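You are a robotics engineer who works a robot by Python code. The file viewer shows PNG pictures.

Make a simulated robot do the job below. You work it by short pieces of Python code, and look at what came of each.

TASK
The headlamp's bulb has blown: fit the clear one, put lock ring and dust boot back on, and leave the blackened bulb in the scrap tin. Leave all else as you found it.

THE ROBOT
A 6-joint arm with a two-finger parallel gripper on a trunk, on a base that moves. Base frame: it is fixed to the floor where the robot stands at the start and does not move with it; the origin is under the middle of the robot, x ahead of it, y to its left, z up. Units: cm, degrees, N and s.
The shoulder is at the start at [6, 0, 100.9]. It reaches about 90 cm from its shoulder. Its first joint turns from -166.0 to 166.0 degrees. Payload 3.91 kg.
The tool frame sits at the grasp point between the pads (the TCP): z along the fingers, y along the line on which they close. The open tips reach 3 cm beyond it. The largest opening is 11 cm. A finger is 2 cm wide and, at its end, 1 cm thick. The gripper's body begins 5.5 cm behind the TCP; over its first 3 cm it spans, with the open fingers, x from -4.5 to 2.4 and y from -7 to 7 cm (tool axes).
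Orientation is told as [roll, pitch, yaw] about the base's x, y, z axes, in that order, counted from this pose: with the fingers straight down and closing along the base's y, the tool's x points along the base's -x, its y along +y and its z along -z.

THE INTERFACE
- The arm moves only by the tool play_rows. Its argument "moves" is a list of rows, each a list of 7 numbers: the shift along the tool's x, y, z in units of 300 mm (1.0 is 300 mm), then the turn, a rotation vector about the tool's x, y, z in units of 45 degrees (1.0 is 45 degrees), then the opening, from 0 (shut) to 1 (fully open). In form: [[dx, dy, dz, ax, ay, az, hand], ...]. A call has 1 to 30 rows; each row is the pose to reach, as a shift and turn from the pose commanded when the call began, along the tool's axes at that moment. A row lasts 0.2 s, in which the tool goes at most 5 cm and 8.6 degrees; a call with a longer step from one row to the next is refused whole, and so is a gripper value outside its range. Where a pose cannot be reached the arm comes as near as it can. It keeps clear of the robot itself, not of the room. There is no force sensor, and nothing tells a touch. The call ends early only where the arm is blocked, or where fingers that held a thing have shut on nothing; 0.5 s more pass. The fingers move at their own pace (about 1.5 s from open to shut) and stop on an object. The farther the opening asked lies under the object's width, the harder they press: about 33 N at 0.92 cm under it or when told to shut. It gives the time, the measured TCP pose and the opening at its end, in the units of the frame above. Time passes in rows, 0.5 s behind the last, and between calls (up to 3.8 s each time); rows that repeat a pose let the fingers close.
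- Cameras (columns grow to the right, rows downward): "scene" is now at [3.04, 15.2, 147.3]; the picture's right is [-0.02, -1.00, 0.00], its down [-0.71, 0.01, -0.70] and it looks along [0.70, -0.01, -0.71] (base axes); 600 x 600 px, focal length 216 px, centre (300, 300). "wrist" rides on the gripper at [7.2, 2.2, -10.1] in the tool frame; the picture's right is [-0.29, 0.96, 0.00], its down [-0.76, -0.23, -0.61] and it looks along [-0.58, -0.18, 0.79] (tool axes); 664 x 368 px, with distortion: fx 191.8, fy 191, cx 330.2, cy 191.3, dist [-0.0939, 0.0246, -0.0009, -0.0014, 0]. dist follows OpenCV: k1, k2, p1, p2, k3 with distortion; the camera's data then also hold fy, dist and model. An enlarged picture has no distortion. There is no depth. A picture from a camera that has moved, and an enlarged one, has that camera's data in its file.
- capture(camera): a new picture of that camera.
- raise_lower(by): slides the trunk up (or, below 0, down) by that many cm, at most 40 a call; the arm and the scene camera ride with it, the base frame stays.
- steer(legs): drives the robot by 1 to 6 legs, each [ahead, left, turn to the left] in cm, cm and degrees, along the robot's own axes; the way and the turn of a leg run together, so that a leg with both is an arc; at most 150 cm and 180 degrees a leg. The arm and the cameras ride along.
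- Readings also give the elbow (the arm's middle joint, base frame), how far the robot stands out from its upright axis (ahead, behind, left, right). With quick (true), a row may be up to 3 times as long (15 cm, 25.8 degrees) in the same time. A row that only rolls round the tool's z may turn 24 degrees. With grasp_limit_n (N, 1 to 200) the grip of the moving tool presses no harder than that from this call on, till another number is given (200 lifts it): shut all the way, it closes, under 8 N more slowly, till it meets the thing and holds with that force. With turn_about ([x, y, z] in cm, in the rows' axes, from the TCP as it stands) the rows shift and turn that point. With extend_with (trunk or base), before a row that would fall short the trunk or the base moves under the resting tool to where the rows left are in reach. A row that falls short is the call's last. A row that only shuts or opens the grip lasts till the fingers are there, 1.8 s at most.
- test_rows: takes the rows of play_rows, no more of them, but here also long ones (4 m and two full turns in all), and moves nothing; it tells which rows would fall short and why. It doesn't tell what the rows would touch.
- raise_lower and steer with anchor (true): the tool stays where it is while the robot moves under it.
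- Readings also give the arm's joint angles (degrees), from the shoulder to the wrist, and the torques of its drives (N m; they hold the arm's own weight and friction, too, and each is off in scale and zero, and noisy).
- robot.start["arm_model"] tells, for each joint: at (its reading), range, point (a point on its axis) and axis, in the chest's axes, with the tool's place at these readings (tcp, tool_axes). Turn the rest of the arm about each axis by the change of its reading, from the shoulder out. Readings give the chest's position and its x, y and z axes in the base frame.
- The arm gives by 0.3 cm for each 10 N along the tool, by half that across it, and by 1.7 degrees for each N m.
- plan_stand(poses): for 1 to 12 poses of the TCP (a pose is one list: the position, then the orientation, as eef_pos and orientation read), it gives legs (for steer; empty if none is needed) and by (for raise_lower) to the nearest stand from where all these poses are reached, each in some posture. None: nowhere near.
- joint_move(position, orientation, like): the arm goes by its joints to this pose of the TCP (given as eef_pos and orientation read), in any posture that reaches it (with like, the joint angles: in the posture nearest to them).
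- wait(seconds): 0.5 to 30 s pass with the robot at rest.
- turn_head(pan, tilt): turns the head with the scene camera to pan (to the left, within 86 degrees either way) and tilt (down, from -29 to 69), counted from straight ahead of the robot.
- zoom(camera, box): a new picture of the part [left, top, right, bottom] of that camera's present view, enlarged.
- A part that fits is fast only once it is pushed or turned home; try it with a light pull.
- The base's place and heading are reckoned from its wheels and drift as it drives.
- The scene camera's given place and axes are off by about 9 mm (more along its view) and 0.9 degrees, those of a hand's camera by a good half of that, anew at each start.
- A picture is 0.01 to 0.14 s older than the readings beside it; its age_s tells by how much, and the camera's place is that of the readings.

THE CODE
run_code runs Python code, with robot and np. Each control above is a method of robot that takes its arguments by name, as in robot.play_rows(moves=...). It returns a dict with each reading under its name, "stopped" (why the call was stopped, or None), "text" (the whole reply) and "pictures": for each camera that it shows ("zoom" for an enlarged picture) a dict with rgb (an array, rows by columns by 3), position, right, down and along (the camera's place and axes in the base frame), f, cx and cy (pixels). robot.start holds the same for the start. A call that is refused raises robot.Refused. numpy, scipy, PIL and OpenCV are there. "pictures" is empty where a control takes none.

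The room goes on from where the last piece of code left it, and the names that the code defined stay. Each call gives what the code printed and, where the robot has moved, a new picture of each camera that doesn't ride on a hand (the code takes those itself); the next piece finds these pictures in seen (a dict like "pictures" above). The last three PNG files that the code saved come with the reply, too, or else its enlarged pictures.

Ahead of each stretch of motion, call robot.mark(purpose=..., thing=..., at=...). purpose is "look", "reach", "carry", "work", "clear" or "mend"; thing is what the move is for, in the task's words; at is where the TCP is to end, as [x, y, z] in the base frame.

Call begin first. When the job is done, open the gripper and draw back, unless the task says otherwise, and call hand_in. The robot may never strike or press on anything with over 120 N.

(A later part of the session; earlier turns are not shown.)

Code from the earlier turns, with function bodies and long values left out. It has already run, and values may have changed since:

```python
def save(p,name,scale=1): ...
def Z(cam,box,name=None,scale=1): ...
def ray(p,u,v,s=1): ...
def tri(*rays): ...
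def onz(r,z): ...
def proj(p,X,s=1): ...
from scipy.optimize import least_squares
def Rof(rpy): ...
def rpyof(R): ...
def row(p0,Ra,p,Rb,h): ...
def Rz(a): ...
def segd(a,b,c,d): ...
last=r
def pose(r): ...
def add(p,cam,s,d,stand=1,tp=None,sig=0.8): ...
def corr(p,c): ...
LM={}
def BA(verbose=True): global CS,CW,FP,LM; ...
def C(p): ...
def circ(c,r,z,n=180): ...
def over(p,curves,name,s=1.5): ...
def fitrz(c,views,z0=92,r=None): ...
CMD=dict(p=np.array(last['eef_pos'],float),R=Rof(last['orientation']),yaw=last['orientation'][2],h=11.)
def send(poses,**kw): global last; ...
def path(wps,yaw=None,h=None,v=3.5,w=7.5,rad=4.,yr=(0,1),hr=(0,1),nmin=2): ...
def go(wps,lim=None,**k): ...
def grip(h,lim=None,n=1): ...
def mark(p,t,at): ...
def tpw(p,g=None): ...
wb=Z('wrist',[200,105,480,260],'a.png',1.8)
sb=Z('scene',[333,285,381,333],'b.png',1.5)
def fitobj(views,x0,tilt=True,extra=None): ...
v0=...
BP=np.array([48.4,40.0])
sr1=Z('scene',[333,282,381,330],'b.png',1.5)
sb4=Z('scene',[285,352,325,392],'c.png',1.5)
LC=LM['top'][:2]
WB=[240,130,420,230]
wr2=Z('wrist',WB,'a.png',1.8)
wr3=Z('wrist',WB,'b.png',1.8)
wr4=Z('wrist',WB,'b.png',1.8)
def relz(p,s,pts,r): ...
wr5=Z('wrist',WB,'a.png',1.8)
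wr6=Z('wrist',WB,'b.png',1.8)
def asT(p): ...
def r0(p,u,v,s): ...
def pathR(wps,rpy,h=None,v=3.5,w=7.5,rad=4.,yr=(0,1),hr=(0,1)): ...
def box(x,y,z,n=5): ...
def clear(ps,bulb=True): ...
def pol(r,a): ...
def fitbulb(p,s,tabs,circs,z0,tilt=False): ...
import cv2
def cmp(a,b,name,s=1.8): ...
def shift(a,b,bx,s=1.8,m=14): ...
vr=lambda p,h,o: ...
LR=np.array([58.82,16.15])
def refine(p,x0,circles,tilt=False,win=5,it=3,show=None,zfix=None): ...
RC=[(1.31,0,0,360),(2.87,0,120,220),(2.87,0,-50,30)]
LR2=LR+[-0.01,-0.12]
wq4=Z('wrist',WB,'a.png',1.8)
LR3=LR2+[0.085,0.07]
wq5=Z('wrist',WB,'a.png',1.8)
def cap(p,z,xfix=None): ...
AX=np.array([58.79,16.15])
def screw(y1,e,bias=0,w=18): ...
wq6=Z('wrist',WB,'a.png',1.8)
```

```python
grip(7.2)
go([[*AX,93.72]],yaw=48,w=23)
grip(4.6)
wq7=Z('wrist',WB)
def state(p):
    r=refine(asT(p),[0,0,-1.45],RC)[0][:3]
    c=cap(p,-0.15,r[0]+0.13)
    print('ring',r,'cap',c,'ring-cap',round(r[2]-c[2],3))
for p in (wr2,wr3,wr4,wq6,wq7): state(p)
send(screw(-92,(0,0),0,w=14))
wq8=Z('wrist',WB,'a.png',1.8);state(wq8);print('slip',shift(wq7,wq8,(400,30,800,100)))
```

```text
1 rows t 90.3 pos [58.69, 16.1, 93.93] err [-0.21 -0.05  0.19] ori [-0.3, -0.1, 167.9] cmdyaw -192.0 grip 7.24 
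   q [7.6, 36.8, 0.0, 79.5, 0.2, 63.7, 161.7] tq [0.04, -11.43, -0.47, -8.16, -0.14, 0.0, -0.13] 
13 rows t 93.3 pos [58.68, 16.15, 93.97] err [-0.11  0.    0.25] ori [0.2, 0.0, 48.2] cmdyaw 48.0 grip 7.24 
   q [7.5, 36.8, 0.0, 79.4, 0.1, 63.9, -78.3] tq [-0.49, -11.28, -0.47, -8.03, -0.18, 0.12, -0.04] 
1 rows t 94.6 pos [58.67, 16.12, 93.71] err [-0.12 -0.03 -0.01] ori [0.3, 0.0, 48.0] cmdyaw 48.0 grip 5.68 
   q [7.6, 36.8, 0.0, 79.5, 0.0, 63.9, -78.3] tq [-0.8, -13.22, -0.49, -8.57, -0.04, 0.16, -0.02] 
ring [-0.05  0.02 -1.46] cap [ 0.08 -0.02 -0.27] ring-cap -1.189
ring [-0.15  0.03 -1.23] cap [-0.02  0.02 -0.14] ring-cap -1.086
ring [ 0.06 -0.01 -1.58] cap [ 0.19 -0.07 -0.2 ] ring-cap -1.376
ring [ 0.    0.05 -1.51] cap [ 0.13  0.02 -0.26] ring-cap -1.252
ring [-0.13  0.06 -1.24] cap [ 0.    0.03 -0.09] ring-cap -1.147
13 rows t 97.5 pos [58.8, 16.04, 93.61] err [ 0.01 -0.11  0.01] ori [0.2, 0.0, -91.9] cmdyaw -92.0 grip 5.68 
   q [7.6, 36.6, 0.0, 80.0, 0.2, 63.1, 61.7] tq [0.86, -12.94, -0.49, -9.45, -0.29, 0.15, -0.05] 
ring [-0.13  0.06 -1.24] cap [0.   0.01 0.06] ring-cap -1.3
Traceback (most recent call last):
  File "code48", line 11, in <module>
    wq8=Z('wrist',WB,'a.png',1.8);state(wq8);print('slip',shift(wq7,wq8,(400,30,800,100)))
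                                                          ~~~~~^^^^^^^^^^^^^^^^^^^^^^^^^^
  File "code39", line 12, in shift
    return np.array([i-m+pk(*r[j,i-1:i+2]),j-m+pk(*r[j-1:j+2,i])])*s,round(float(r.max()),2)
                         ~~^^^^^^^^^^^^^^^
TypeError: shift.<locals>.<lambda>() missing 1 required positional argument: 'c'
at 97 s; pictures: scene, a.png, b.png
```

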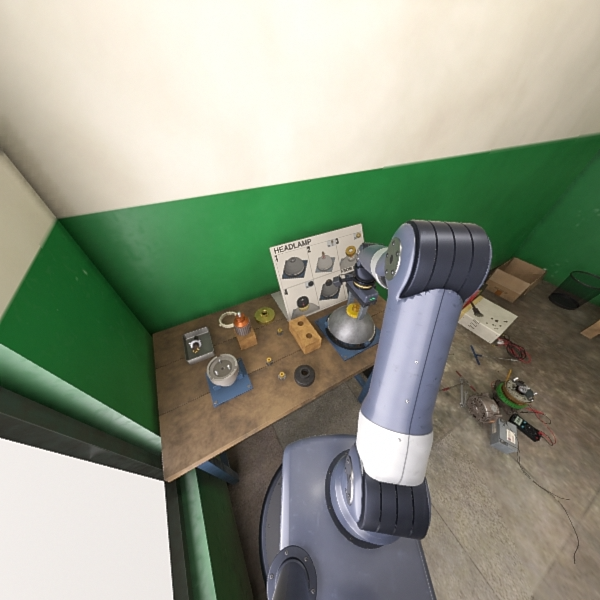

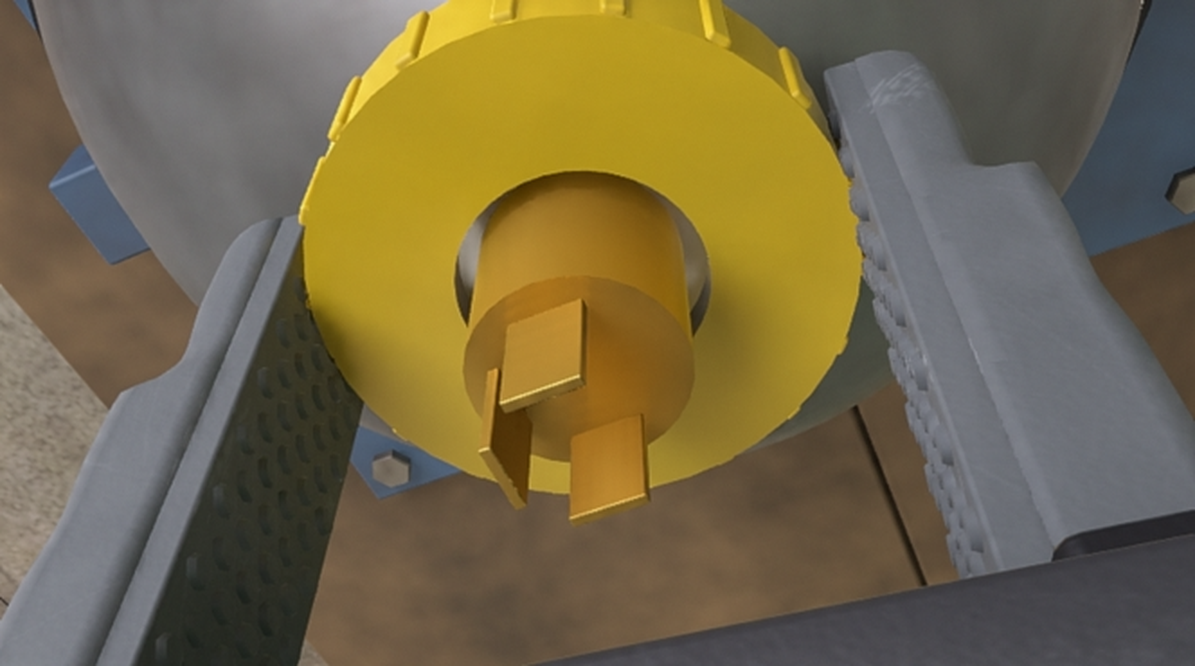

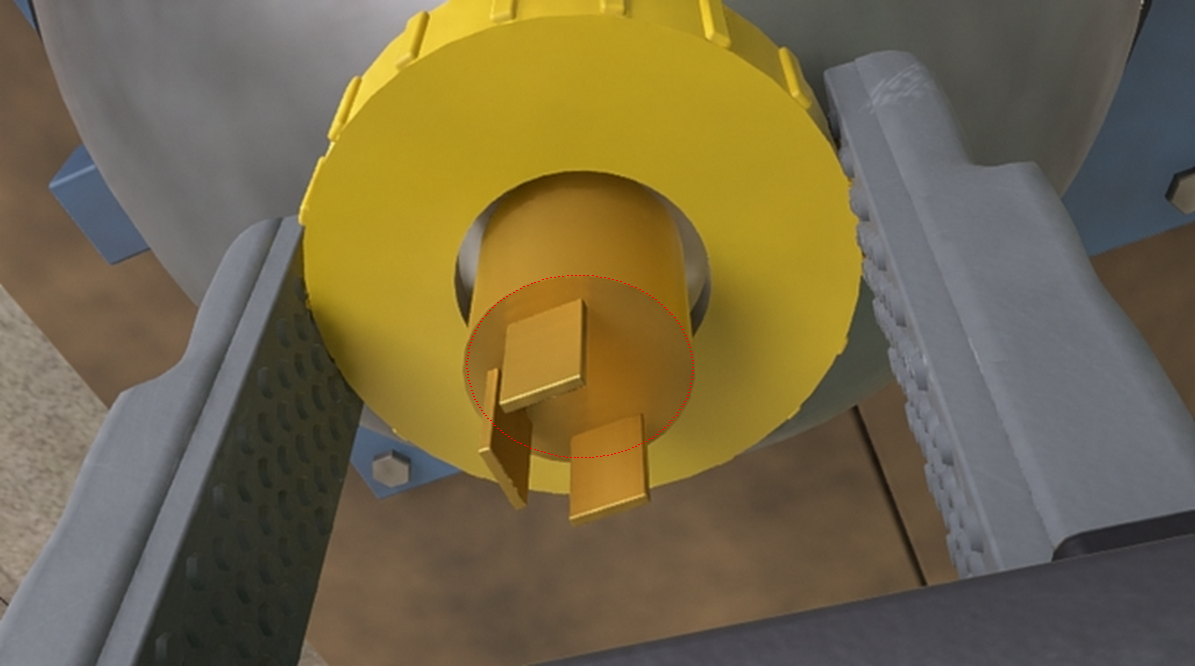

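```python
def edgev(p,u,v,s=1.8,w=5):
    g=cv2.GaussianBlur(p['rgb'].astype(np.float32),(0,0),.7)[int(v/s)-w:int(v/s)+w+1,int(u/s)-4:int(u/s)+5].mean(1)
    d=np.linalg.norm(np.diff(g,axis=0),axis=1);i=d.argmax()
    return (int(v/s)-w+i+1+.5*(d[i-1]-d[i+1])/(d[i-1]-2*d[i]+d[i+1]))*s
def hz(p,u,v,r,cx=0):
    o,d=ray(C(asT(p)),u,edgev(p,u,v),1.8)
    return least_squares(lambda z:np.linalg.norm(onz((o,d),z[0])[:2]-[cx,0.02])-r,[0.5]).x[0]
def gap(p,vh,vc,cx=0): return round(hz(p,581,vh,1.31,cx)-hz(p,581,vc,1.1,cx),3)
print('tight',gap(wr2,157,261),'+50',gap(wr3,157,258),'+330',gap(wr4,157,246),gap(wr5,166,257),'now',gap(wq6,169,266,.12),gap(wq8,171,277))
CMDz=CMD['p'][2]
send(screw(-122,(0,0),-0.06,w=12))
while abs(last['joint torques'][6]+0.07)<0.45 and CMD['yaw']>-186:
    send(screw(CMD['yaw']-12,(0,0),0,w=8))
wq9=Z('wrist',WB,'a.png',1.8)
print(gap(wq9,171,279))
```

```text
tight -1.654 +50 -1.622 +330 -1.394 -1.391 now -1.522 -1.62
5 rows t 98.7 pos [58.82, 16.04, 93.59] err [ 0.03 -0.11  0.07] ori [0.2, 0.1, -122.1] cmdyaw -122.0 grip 5.68 
   q [7.6, 36.7, 0.0, 80.0, 0.1, 63.0, 91.9] tq [0.96, -12.15, -0.52, -9.32, -0.43, 0.11, -0.09] 
2 rows t 99.4 pos [58.82, 16.04, 93.58] err [ 0.03 -0.11  0.07] ori [0.2, 0.1, -134.0] cmdyaw -134.0 grip 5.68 
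   q [7.5, 36.7, 0.0, 79.9, 0.0, 63.1, 103.9] tq [-0.55, -11.9, -0.33, -8.63, -0.21, 0.04, -0.02] 
2 rows t 100.1 pos [58.83, 16.04, 93.57] err [ 0.04 -0.11  0.07] ori [0.3, 0.1, -145.7] cmdyaw -146.0 grip 5.68 
   q [7.5, 36.7, 0.0, 80.0, -0.1, 63.0, 115.7] tq [0.72, -12.08, -0.44, -7.04, -0.25, 0.43, 0.07] 
2 rows t 100.9 pos [58.83, 16.03, 93.56] err [ 0.04 -0.12  0.07] ori [0.2, 0.1, -157.9] cmdyaw -158.0 grip 5.68 
   q [7.5, 36.8, 0.0, 79.9, -0.1, 63.1, 127.9] tq [0.96, -11.89, -0.43, -8.21, -0.29, 0.23, -0.04] 
2 rows t 101.7 pos [58.74, 16.19, 93.66] err [-0.05  0.04  0.18] ori [0.2, 0.1, -169.7] cmdyaw -170.0 grip 5.68 
   q [7.4, 36.7, 0.0, 80.0, -0.2, 63.0, 139.8] tq [-0.3, -11.78, -0.48, -6.79, -0.03, 0.69, 0.14] 
2 rows t 102.5 pos [58.73, 16.18, 93.66] err [-0.06  0.03  0.19] ori [0.2, 0.2, 178.9] cmdyaw -182.0 grip 5.76 
   q [7.5, 36.7, 0.0, 80.0, -0.1, 62.9, 151.0] tq [0.26, -11.89, -0.48, -6.41, 0.29, 0.51, 0.69] 
-1.659
at 102 s; pictures: scene, a.png
```

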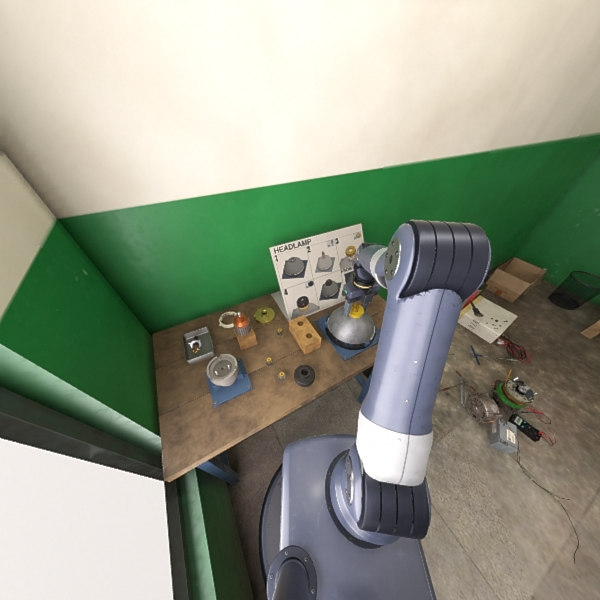

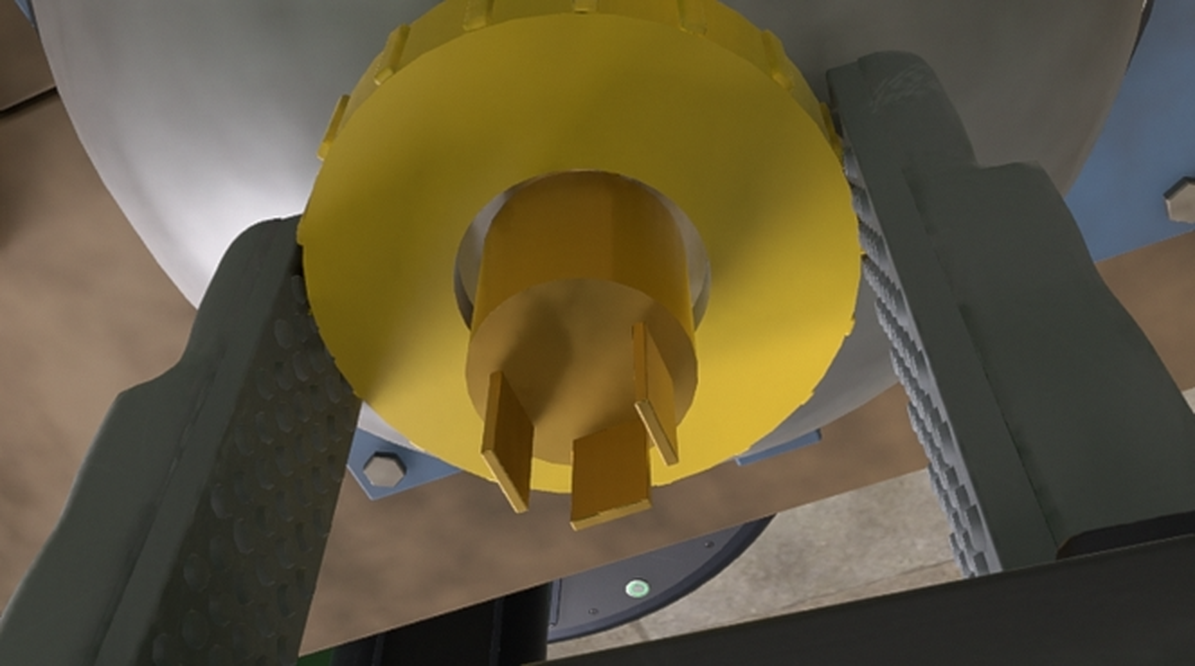

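```python
go([CMD['p']+[0,0,0.25]],v=0.2)
wq10=Z('wrist',WB);print('gap under pull',gap(wq10,171,279))
xb,e=fitobj([(sb4,1.5,[(1.18,0,[(363,452),(528,452),(445,374),(447,531)]),(3.38,-3.29,[(445,788)]),(3.38,-1.56,[(445,735),(205,520),(679,520)])])],[*BP,83.36],tilt=False,extra=lambda x:[(x[2]-83.36)*5]);print(xb,e)
BPc=xb[:2]+[0.15,-0.1]
mark('clear','lock ring',[*AX,100])
grip(7.2)
mark('reach','dust boot',[*BPc,84.95])
go([[*AX,101.5],[*BPc,99],[*BPc,87.5]],yaw=-100,h=5.6,yr=(0.12,0.85),hr=(0.3,0.7),rad=[2.5,8],v=3.6)
wd1=Z('wrist',[220,95,440,217],'a.png',1.8);sd1=Z('scene',[280,345,330,395],'c.png',1.5)
```

```text
2 rows t 103.6 pos [58.73, 16.18, 93.67] err [-0.06  0.03 -0.05] ori [0.1, 0.0, 178.4] cmdyaw -182.0 grip 5.73 
   q [7.5, 36.7, 0.0, 79.9, -0.1, 63.2, 151.5] tq [-0.75, -15.68, -0.44, -11.48, 0.01, 0.19, 0.33] 
gap under pull -1.666
[48.14 40.23 83.36  0.   -0.  ] 0.004
1 rows t 105.0 pos [58.65, 16.25, 93.83] err [-0.14  0.1   0.11] ori [0.1, 0.0, 177.9] cmdyaw -182.0 grip 7.21 
   q [7.5, 36.7, 0.0, 79.7, -0.1, 63.6, 151.9] tq [-0.18, -11.45, -0.49, -7.53, -0.11, -0.02, -0.09] 
18 rows t 109.6 pos [47.97, 40.2, 87.59] err [-0.32  0.07  0.09] ori [-0.1, 0.0, -100.3] cmdyaw -100.0 grip 5.6 
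   q [-22.2, 23.0, 0.0, 116.3, 0.0, 40.6, 99.9] tq [-0.32, -6.97, -0.52, -5.63, -0.11, 0.08, -0.06]
at 110 s; pictures: scene, a.png, c.png
```

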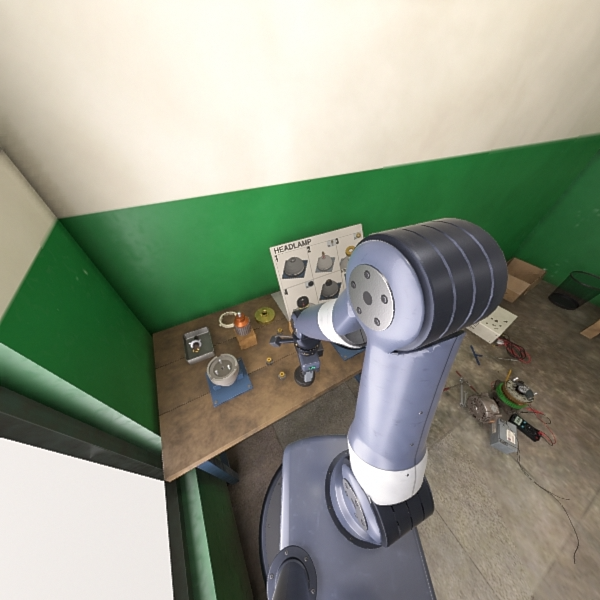

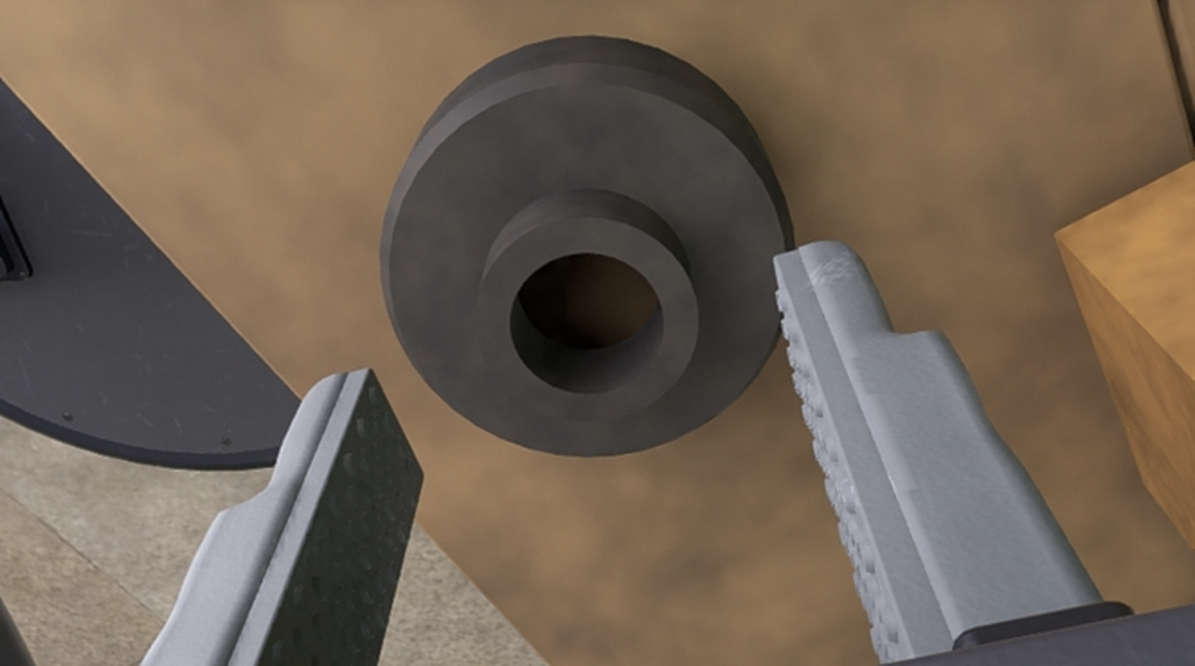

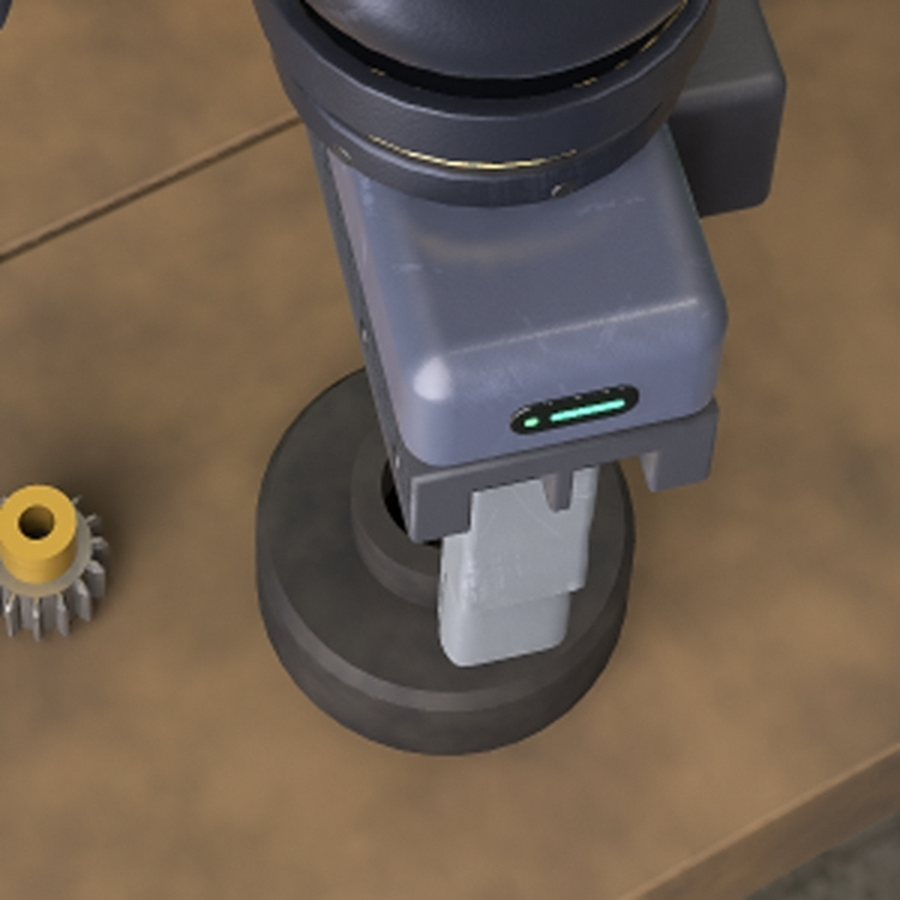

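```python
vb=(asT(wd1),1.8,[(1.18,0,[(510,323),(664,323),(587,253),(587,393)]),(1.7,0,[(477,318),(699,318),(587,217)]),(3.38,-3.29,[(590,36)]),(3.38,-1.56,[(587,62),(379,260)]),(3.15,-1.25,[(587,82),(590,457),(388,268)]),(1.7,-1.25,[(587,189)])])
print(fitobj([vb],[0,0,-4.2],tilt=False),fitobj([vb],[0,0,-4.2],tilt=False,extra=lambda x:[(x[2]+4.2)*5]))
print('ref',fitobj([(asT(wb),)+v0[1:]],[0,0,0],tilt=False))
q=C(asT(wd1))
o,d=ray(q,1056,234,1.8);print('block corner rel',Rz(-100.2)@onz((o,d),-7.5),LM['uNL']-[*xb[:2],87.57])
```

```text
(array([-0.15,  0.05, -4.05, -0.  , -0.  ]), np.float64(0.026)) (array([-0.1 ,  0.02, -4.2 , -0.  , -0.  ]), np.float64(0.032))
ref (array([-0.11,  0.02,  0.17, -0.  , -0.  ]), np.float64(0.02))
block corner rel [ 7.51 -3.48 -7.5 ] [ 7.46 -3.59 -7.51]
at 110 s; pictures: none, as the robot has not moved
```

```python
BP2=BPc+[0.03,0.07]
ps=path([[*BP2,85.0]],v=1.5,h=4.8)
send(ps+[(ps[-1][0],-100,2.0)])
wd2=Z('wrist',[220,105,440,227],'a.png',1.8)
assert 3.0<last['grip_width']<3.6
mark('carry','dust boot',[*AX,95.3])
go([[*BP2,102.3],[*AX,102.3],[*AX,99.5]],rad=[9,1.2],v=3.3,yaw=-60,yr=(0.15,0.9))
wd3=Z('wrist',[220,105,440,227],'b.png',1.8);sd3=Z('scene',[333,282,381,330],'c.png',1.5)
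```

```text
3 rows t 110.9 pos [48.21, 40.09, 85.24] err [-0.11 -0.11  0.24] ori [-0.2, -0.1, -100.3] cmdyaw -100 grip 3.28 
   q [-22.3, 27.1, 0.0, 117.0, -0.1, 36.1, 100.1] tq [-0.98, -7.3, -0.4, -5.24, -0.06, -0.08, -0.05] 
16 rows t 114.7 pos [58.59, 16.11, 99.6] err [-0.2  -0.04  0.1 ] ori [-0.1, -0.3, -60.0] cmdyaw -60.0 grip 3.28 
   q [7.5, 32.5, 0.0, 75.4, -0.2, 71.9, 29.9] tq [-0.34, -11.39, -0.45, -8.23, -0.09, 0.03, -0.04]
at 115 s; pictures: scene, a.png, b.png, c.png
```

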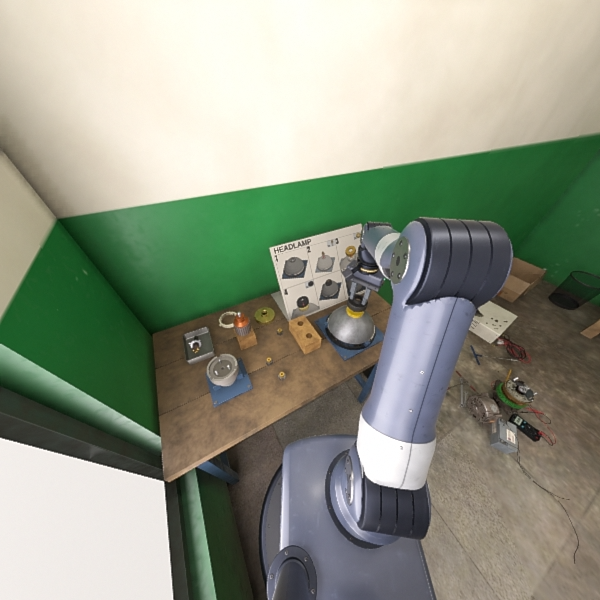

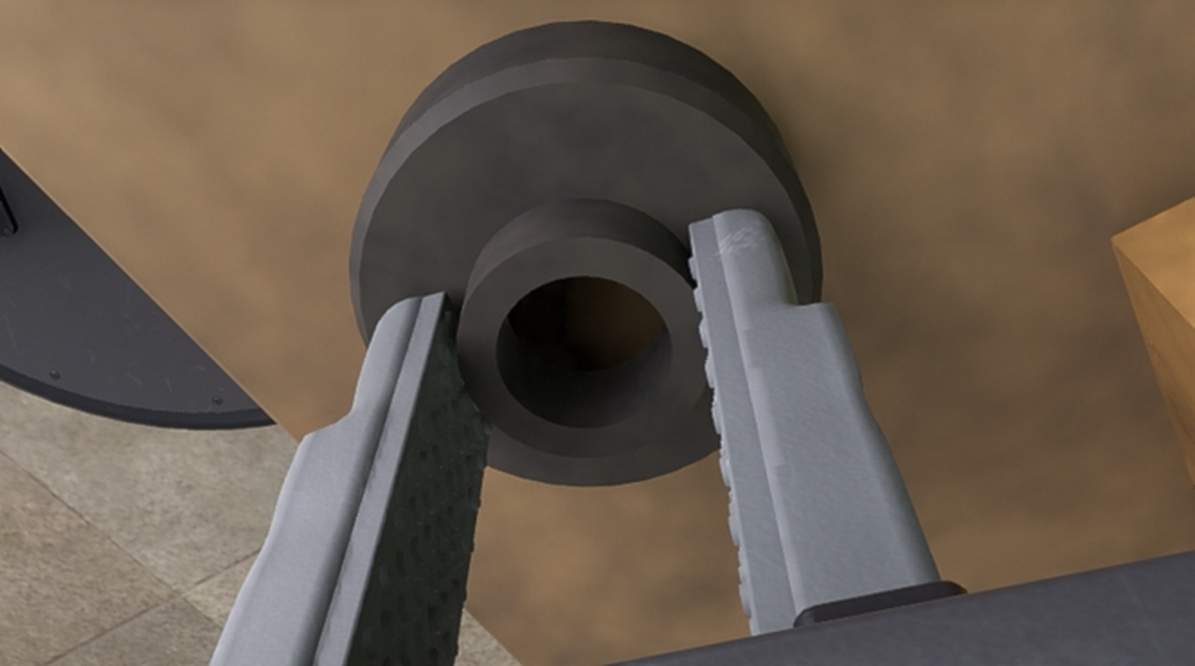

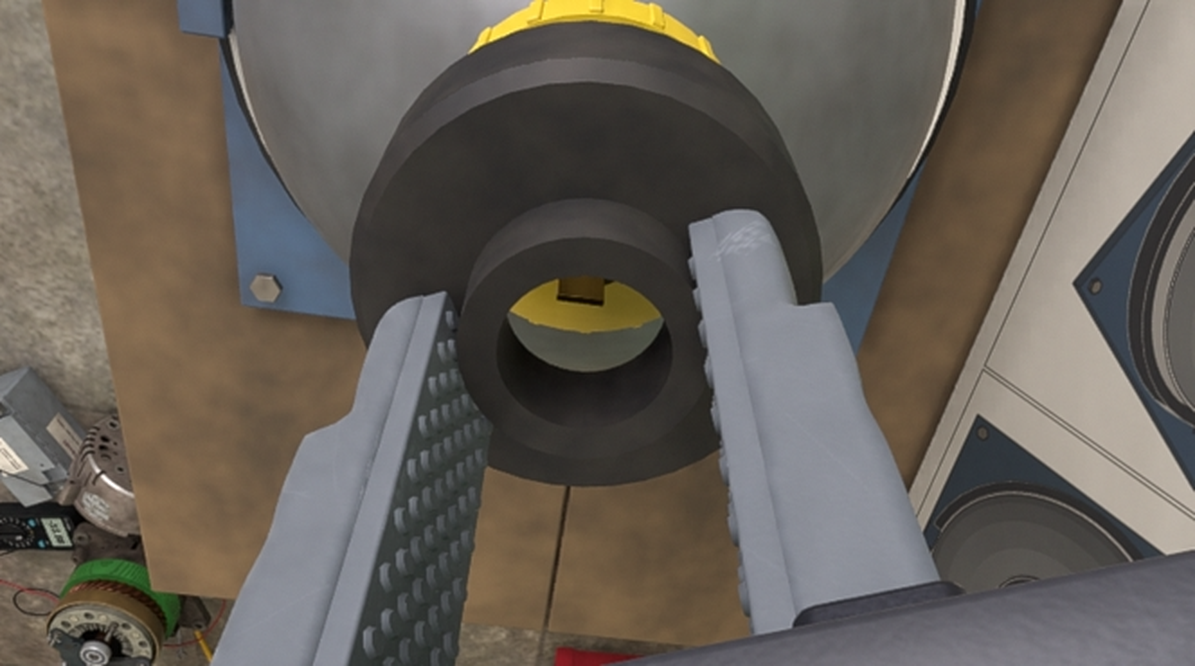

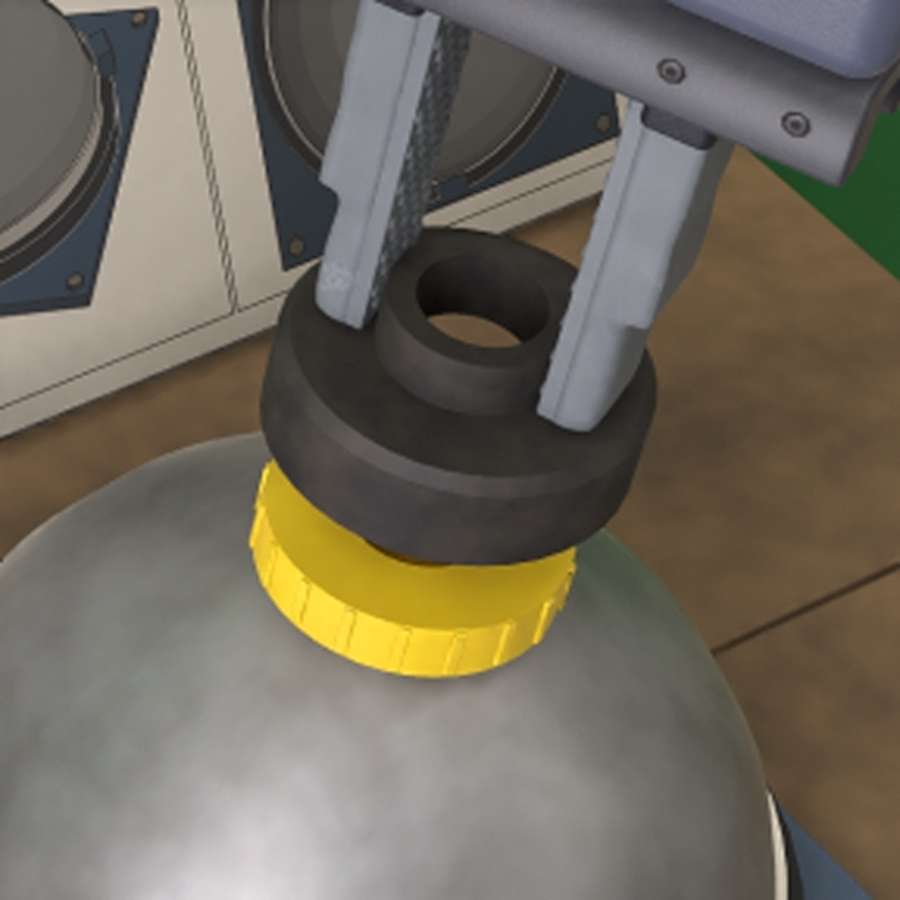

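```python
vb=(asT(wd2),1.8,[(1.18,0,[(497,352),(672,352),(585,276),(585,428)]),(1.7,0,[(457,345),(585,236)]),(3.38,-3.29,[(588,20),(450,66),(720,68)]),(3.38,-1.56,[(587,58),(349,270),(822,270)]),(3.15,-1.25,[(587,82),(585,487),(359,275)]),(1.7,-1.25,[(585,199)])])
print('boot',fitobj([vb],[0,0,-1.7],tilt=True),fitobj([vb],[0,0,-1.7],tilt=False,extra=lambda x:[(x[2]+1.72)*5]))
vr2=(asT(wd3),1.8,[(2.87,0,[(570,15),(630,19),(505,36),(680,41),(560,330),(620,330)])])
print('ring',fitobj([vr2],[0,0,-7.5],tilt=False,extra=lambda x:[(x[2]+7.5)*5]))
vs=(sd3,1.5,[(1.18,0,[(416,296),(550,308),(478,255),(490,349)]),(3.38,-3.29,[(475,565),(350,532),(590,540)]),(3.38,-1.56,[(480,496),(657,395)]),(3.15,-1.25,[(480,476),(450,227)])])
print('scene boot',fitobj([vs],[*LC,97.8],tilt=False,extra=lambda x:[(x[2]-97.83)*5]))
print('scene ring',refine(sd3,[*LC,92.04],[(2.87,0,60,200),(2.87,-1.36,70,190)],zfix=92.04),refine(sr1,[*LC,92.04],[(2.87,0,60,200),(2.87,-1.36,70,190)],zfix=92.04))
```

```text
boot (array([-0.1 ,  0.04, -1.7 , -0.98, -0.27]), np.float64(0.02)) (array([-0.09,  0.01, -1.72, -0.  , -0.  ]), np.float64(0.024))
ring (array([-0.08,  0.02, -7.5 , -0.  , -0.  ]), np.float64(0.039))
scene boot (array([58.54, 16.26, 97.83, -0.  , -0.  ]), np.float64(0.015))
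scene ring (array([58.69, 16.17, 92.04, -0.  , -0.  ]), np.float64(0.45)) (array([58.69, 16.17, 92.04, -0.  , -0.  ]), np.float64(0.51))
at 115 s; pictures: none, as the robot has not moved
```

```python
BX=AX+[0.04,-0.02]
go([[*BX,96.6]],v=0.7)
wd4=Z('wrist',[220,105,440,227],'b.png',1.8);sd4=Z('scene',[333,282,381,330],'c.png',1.5)
```

```text
7 rows t 116.6 pos [58.66, 16.04, 96.67] err [-0.17 -0.09  0.07] ori [-0.1, -0.2, -60.0] cmdyaw -60.0 grip 3.28 
   q [7.5, 34.4, 0.0, 77.7, -0.2, 67.6, 29.9] tq [-0.63, -11.24, -0.42, -8.07, -0.11, 0.0, -0.03]
at 117 s; pictures: scene, b.png, c.png
```

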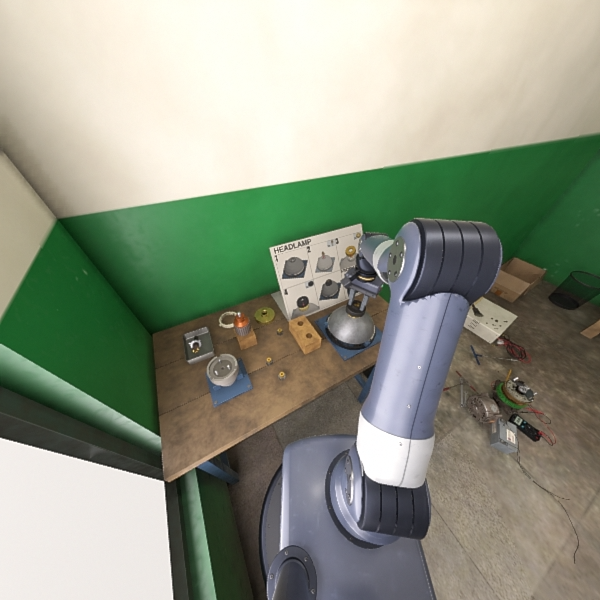

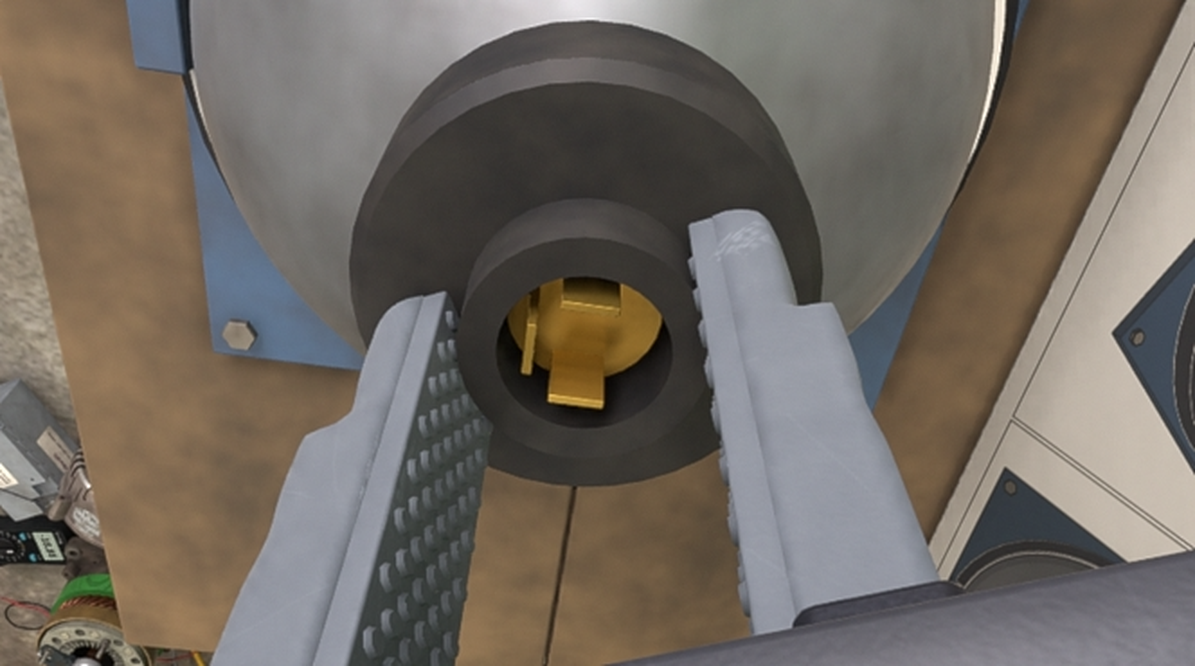

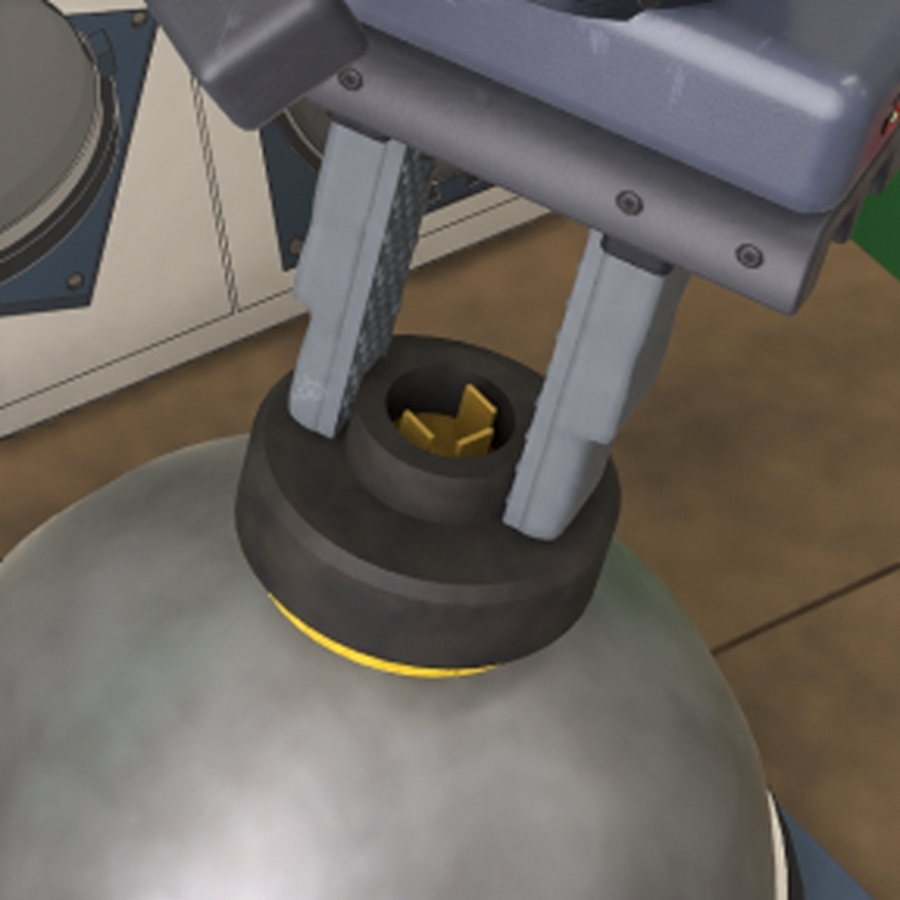

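```python
mark('work','dust boot',[*BX,95.3])
go([[*BX,94.5]],v=0.4)
wd5=Z('wrist',[220,105,440,227],'b.png',1.8);sd5=Z('scene',[333,285,381,333],'c.png',1.5)
cmp(sb,sd5,'a.png',1.5)
```

```text
8 rows t 118.2 pos [58.63, 16.2, 95.58] err [-0.2   0.07  1.08] ori [-0.1, -0.4, -59.9] cmdyaw -60.0 grip 3.28 
   q [7.4, 35.4, 0.0, 78.5, -0.3, 65.8, 30.0] tq [-0.87, -4.63, -0.46, -2.6, -0.02, -0.55, -0.01]
at 118 s; pictures: scene, b.png, c.png, a.png
```

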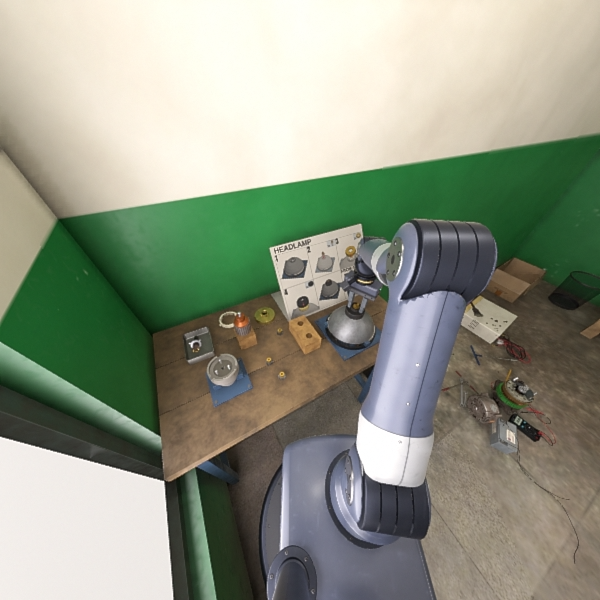

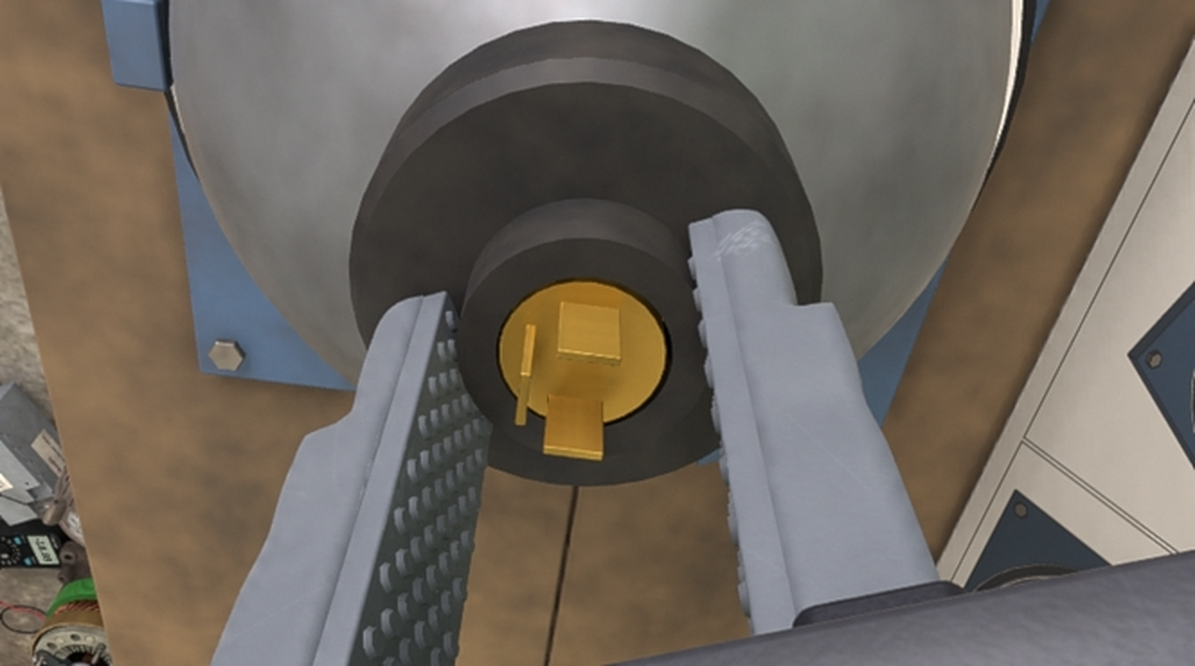

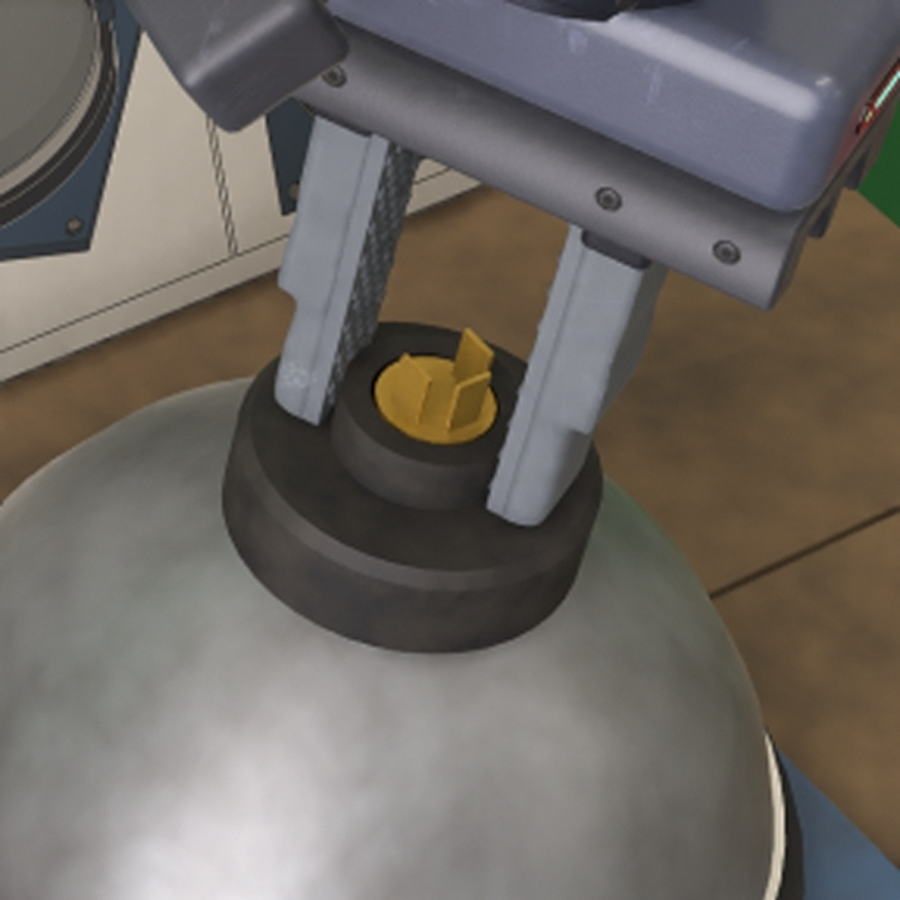

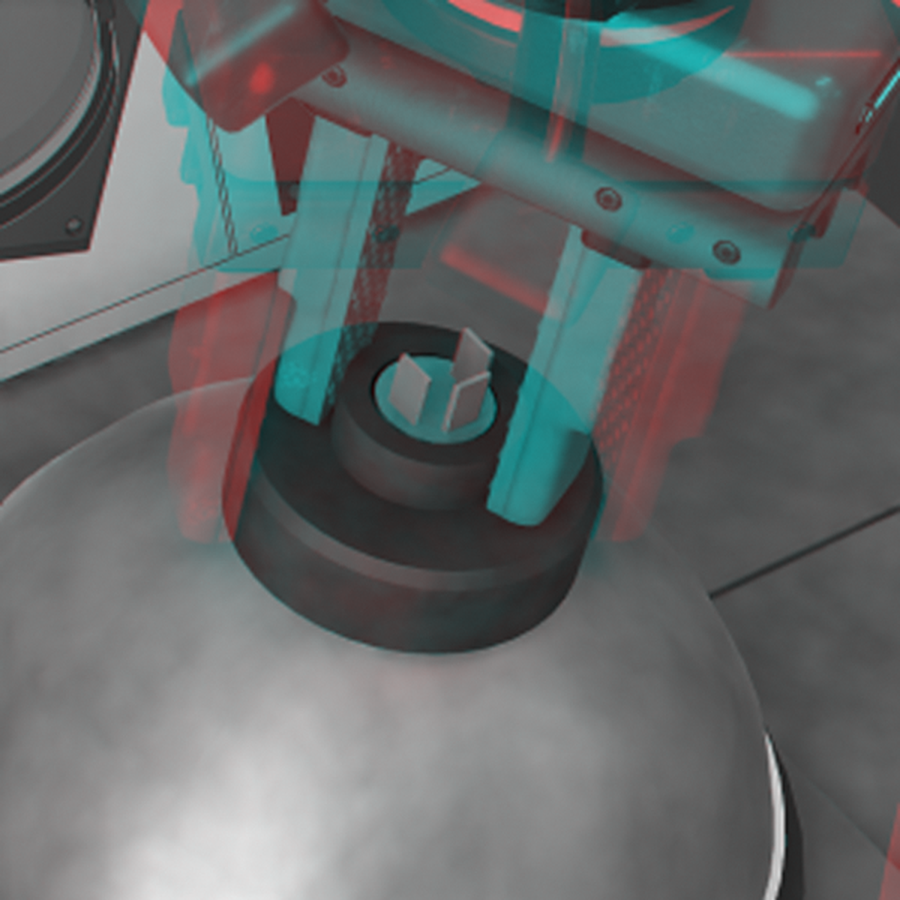

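```python
print(last['text'])
print('skirt',shift(sb,sd5,(300,560,560,680),1.5),'board',shift(sb,sd5,(30,150,130,300),1.5))
print(tpw(wd5)[0],tpw(wd4)[0])
print('cap rel',refine(asT(wd5),[-0.09,0,-1.75],[(1.1,0,20,260)],zfix=-1.75),'hole',refine(asT(wd3),[-0.09,0,-1.72],[(1.18,0,90,240)],zfix=-1.72))
print('ref cap',refine(asT(wb),[-0.09,0,0.1],[(1.1,0,60,250)],zfix=0.1,win=2),'collar',fitobj([(asT(wb),)+v0[1:]],[0,0,0],tilt=False,extra=lambda x:[(x[2]-0.13)*5]))
```

```text
time: 118.2
eef_pos: [58.63, 16.2, 95.58]
orientation: [-0.1, -0.4, -59.9]
grip_width: 3.28
joint angles: [7.4, 35.4, 0.0, 78.5, -0.3, 65.8, 30.0]
joint torques: [-0.87, -4.63, -0.46, -2.6, -0.02, -0.55, -0.01]
elbow: [33.07, 31.2, 132.37]
joints allow a turn about the tool's z of: [140.0, -200.0]
trunk travel left (down, up): [-44.9, 14.1]
robot x, y, heading: [11.33, 42.78, -22.4]
stands out: [59.1, 29.6, 29.6, 29.6]
chest position: [11.46, 42.69, 100.89]
chest axes: [[0.923, -0.3847, 0.0003], [0.3847, 0.923, -0.0004], [-0.0002, 0.0005, 1.0]]
head pan, tilt: [-1.0, 45.4]
skirt (array([ 1.21, -0.82]), 0.99) board (array([1.46, 0.57]), 1.0)
[58.77 16.17 95.53] [58.73 16.17 96.65]
cap rel (array([-0.08,  0.  , -1.75,  0.  ,  0.  ]), np.float64(0.01)) hole (array([-0.09,  0.03, -1.72,  0.  , -0.  ]), np.float64(0.15))
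ref cap (array([-0.09,  0.02,  0.1 ,  0.  ,  0.  ]), np.float64(0.15)) collar (array([-0.1 ,  0.02,  0.13, -0.  , -0.  ]), np.float64(0.021))
at 118 s; pictures: none, as the robot has not moved
```

```python
go([CMD['p']+[0,0,0.65]],v=0.3)
t2=last['joint torques'][1]
if t2>-13.2 and last['eef_pos'][2]<95.72:
    go([CMD['p']+[0,0,float(np.clip((t2+14.2)/15,0.1,0.65))]],v=0.3)
wd6=Z('wrist',[220,105,440,227],'b.png',1.8);sd6=Z('scene',[333,285,381,333],'c.png',1.5)
print('skirt',shift(sd5,sd6,(300,560,560,680),1.5),'board',shift(sd5,sd6,(30,150,130,300),1.5),'cap',shift(wd5,wd6,(530,295,640,400)))
```

```text
4 rows t 119.2 pos [58.63, 16.2, 95.58] err [-0.2   0.07  0.43] ori [-0.1, -0.5, -59.9] cmdyaw -60.0 grip 3.28 
   q [7.4, 35.2, 0.0, 78.7, -0.3, 65.8, 30.0] tq [-0.33, -10.69, -0.44, -6.36, 0.05, 0.2, -0.12] 
2 rows t 119.7 pos [58.63, 16.2, 95.58] err [-0.2   0.07  0.2 ] ori [-0.1, -0.5, -59.9] cmdyaw -60.0 grip 3.28 
   q [7.5, 35.2, 0.0, 78.7, -0.2, 65.8, 29.9] tq [1.06, -10.74, -0.44, -7.34, -0.23, 0.23, -0.13] 
skirt (array([3.28, 0.84]), 1.0) board (array([ 2.59, -1.23]), 1.0) cap (array([ 0.17, -0.29]), 1.0)
at 120 s; pictures: scene, b.png, c.png
```

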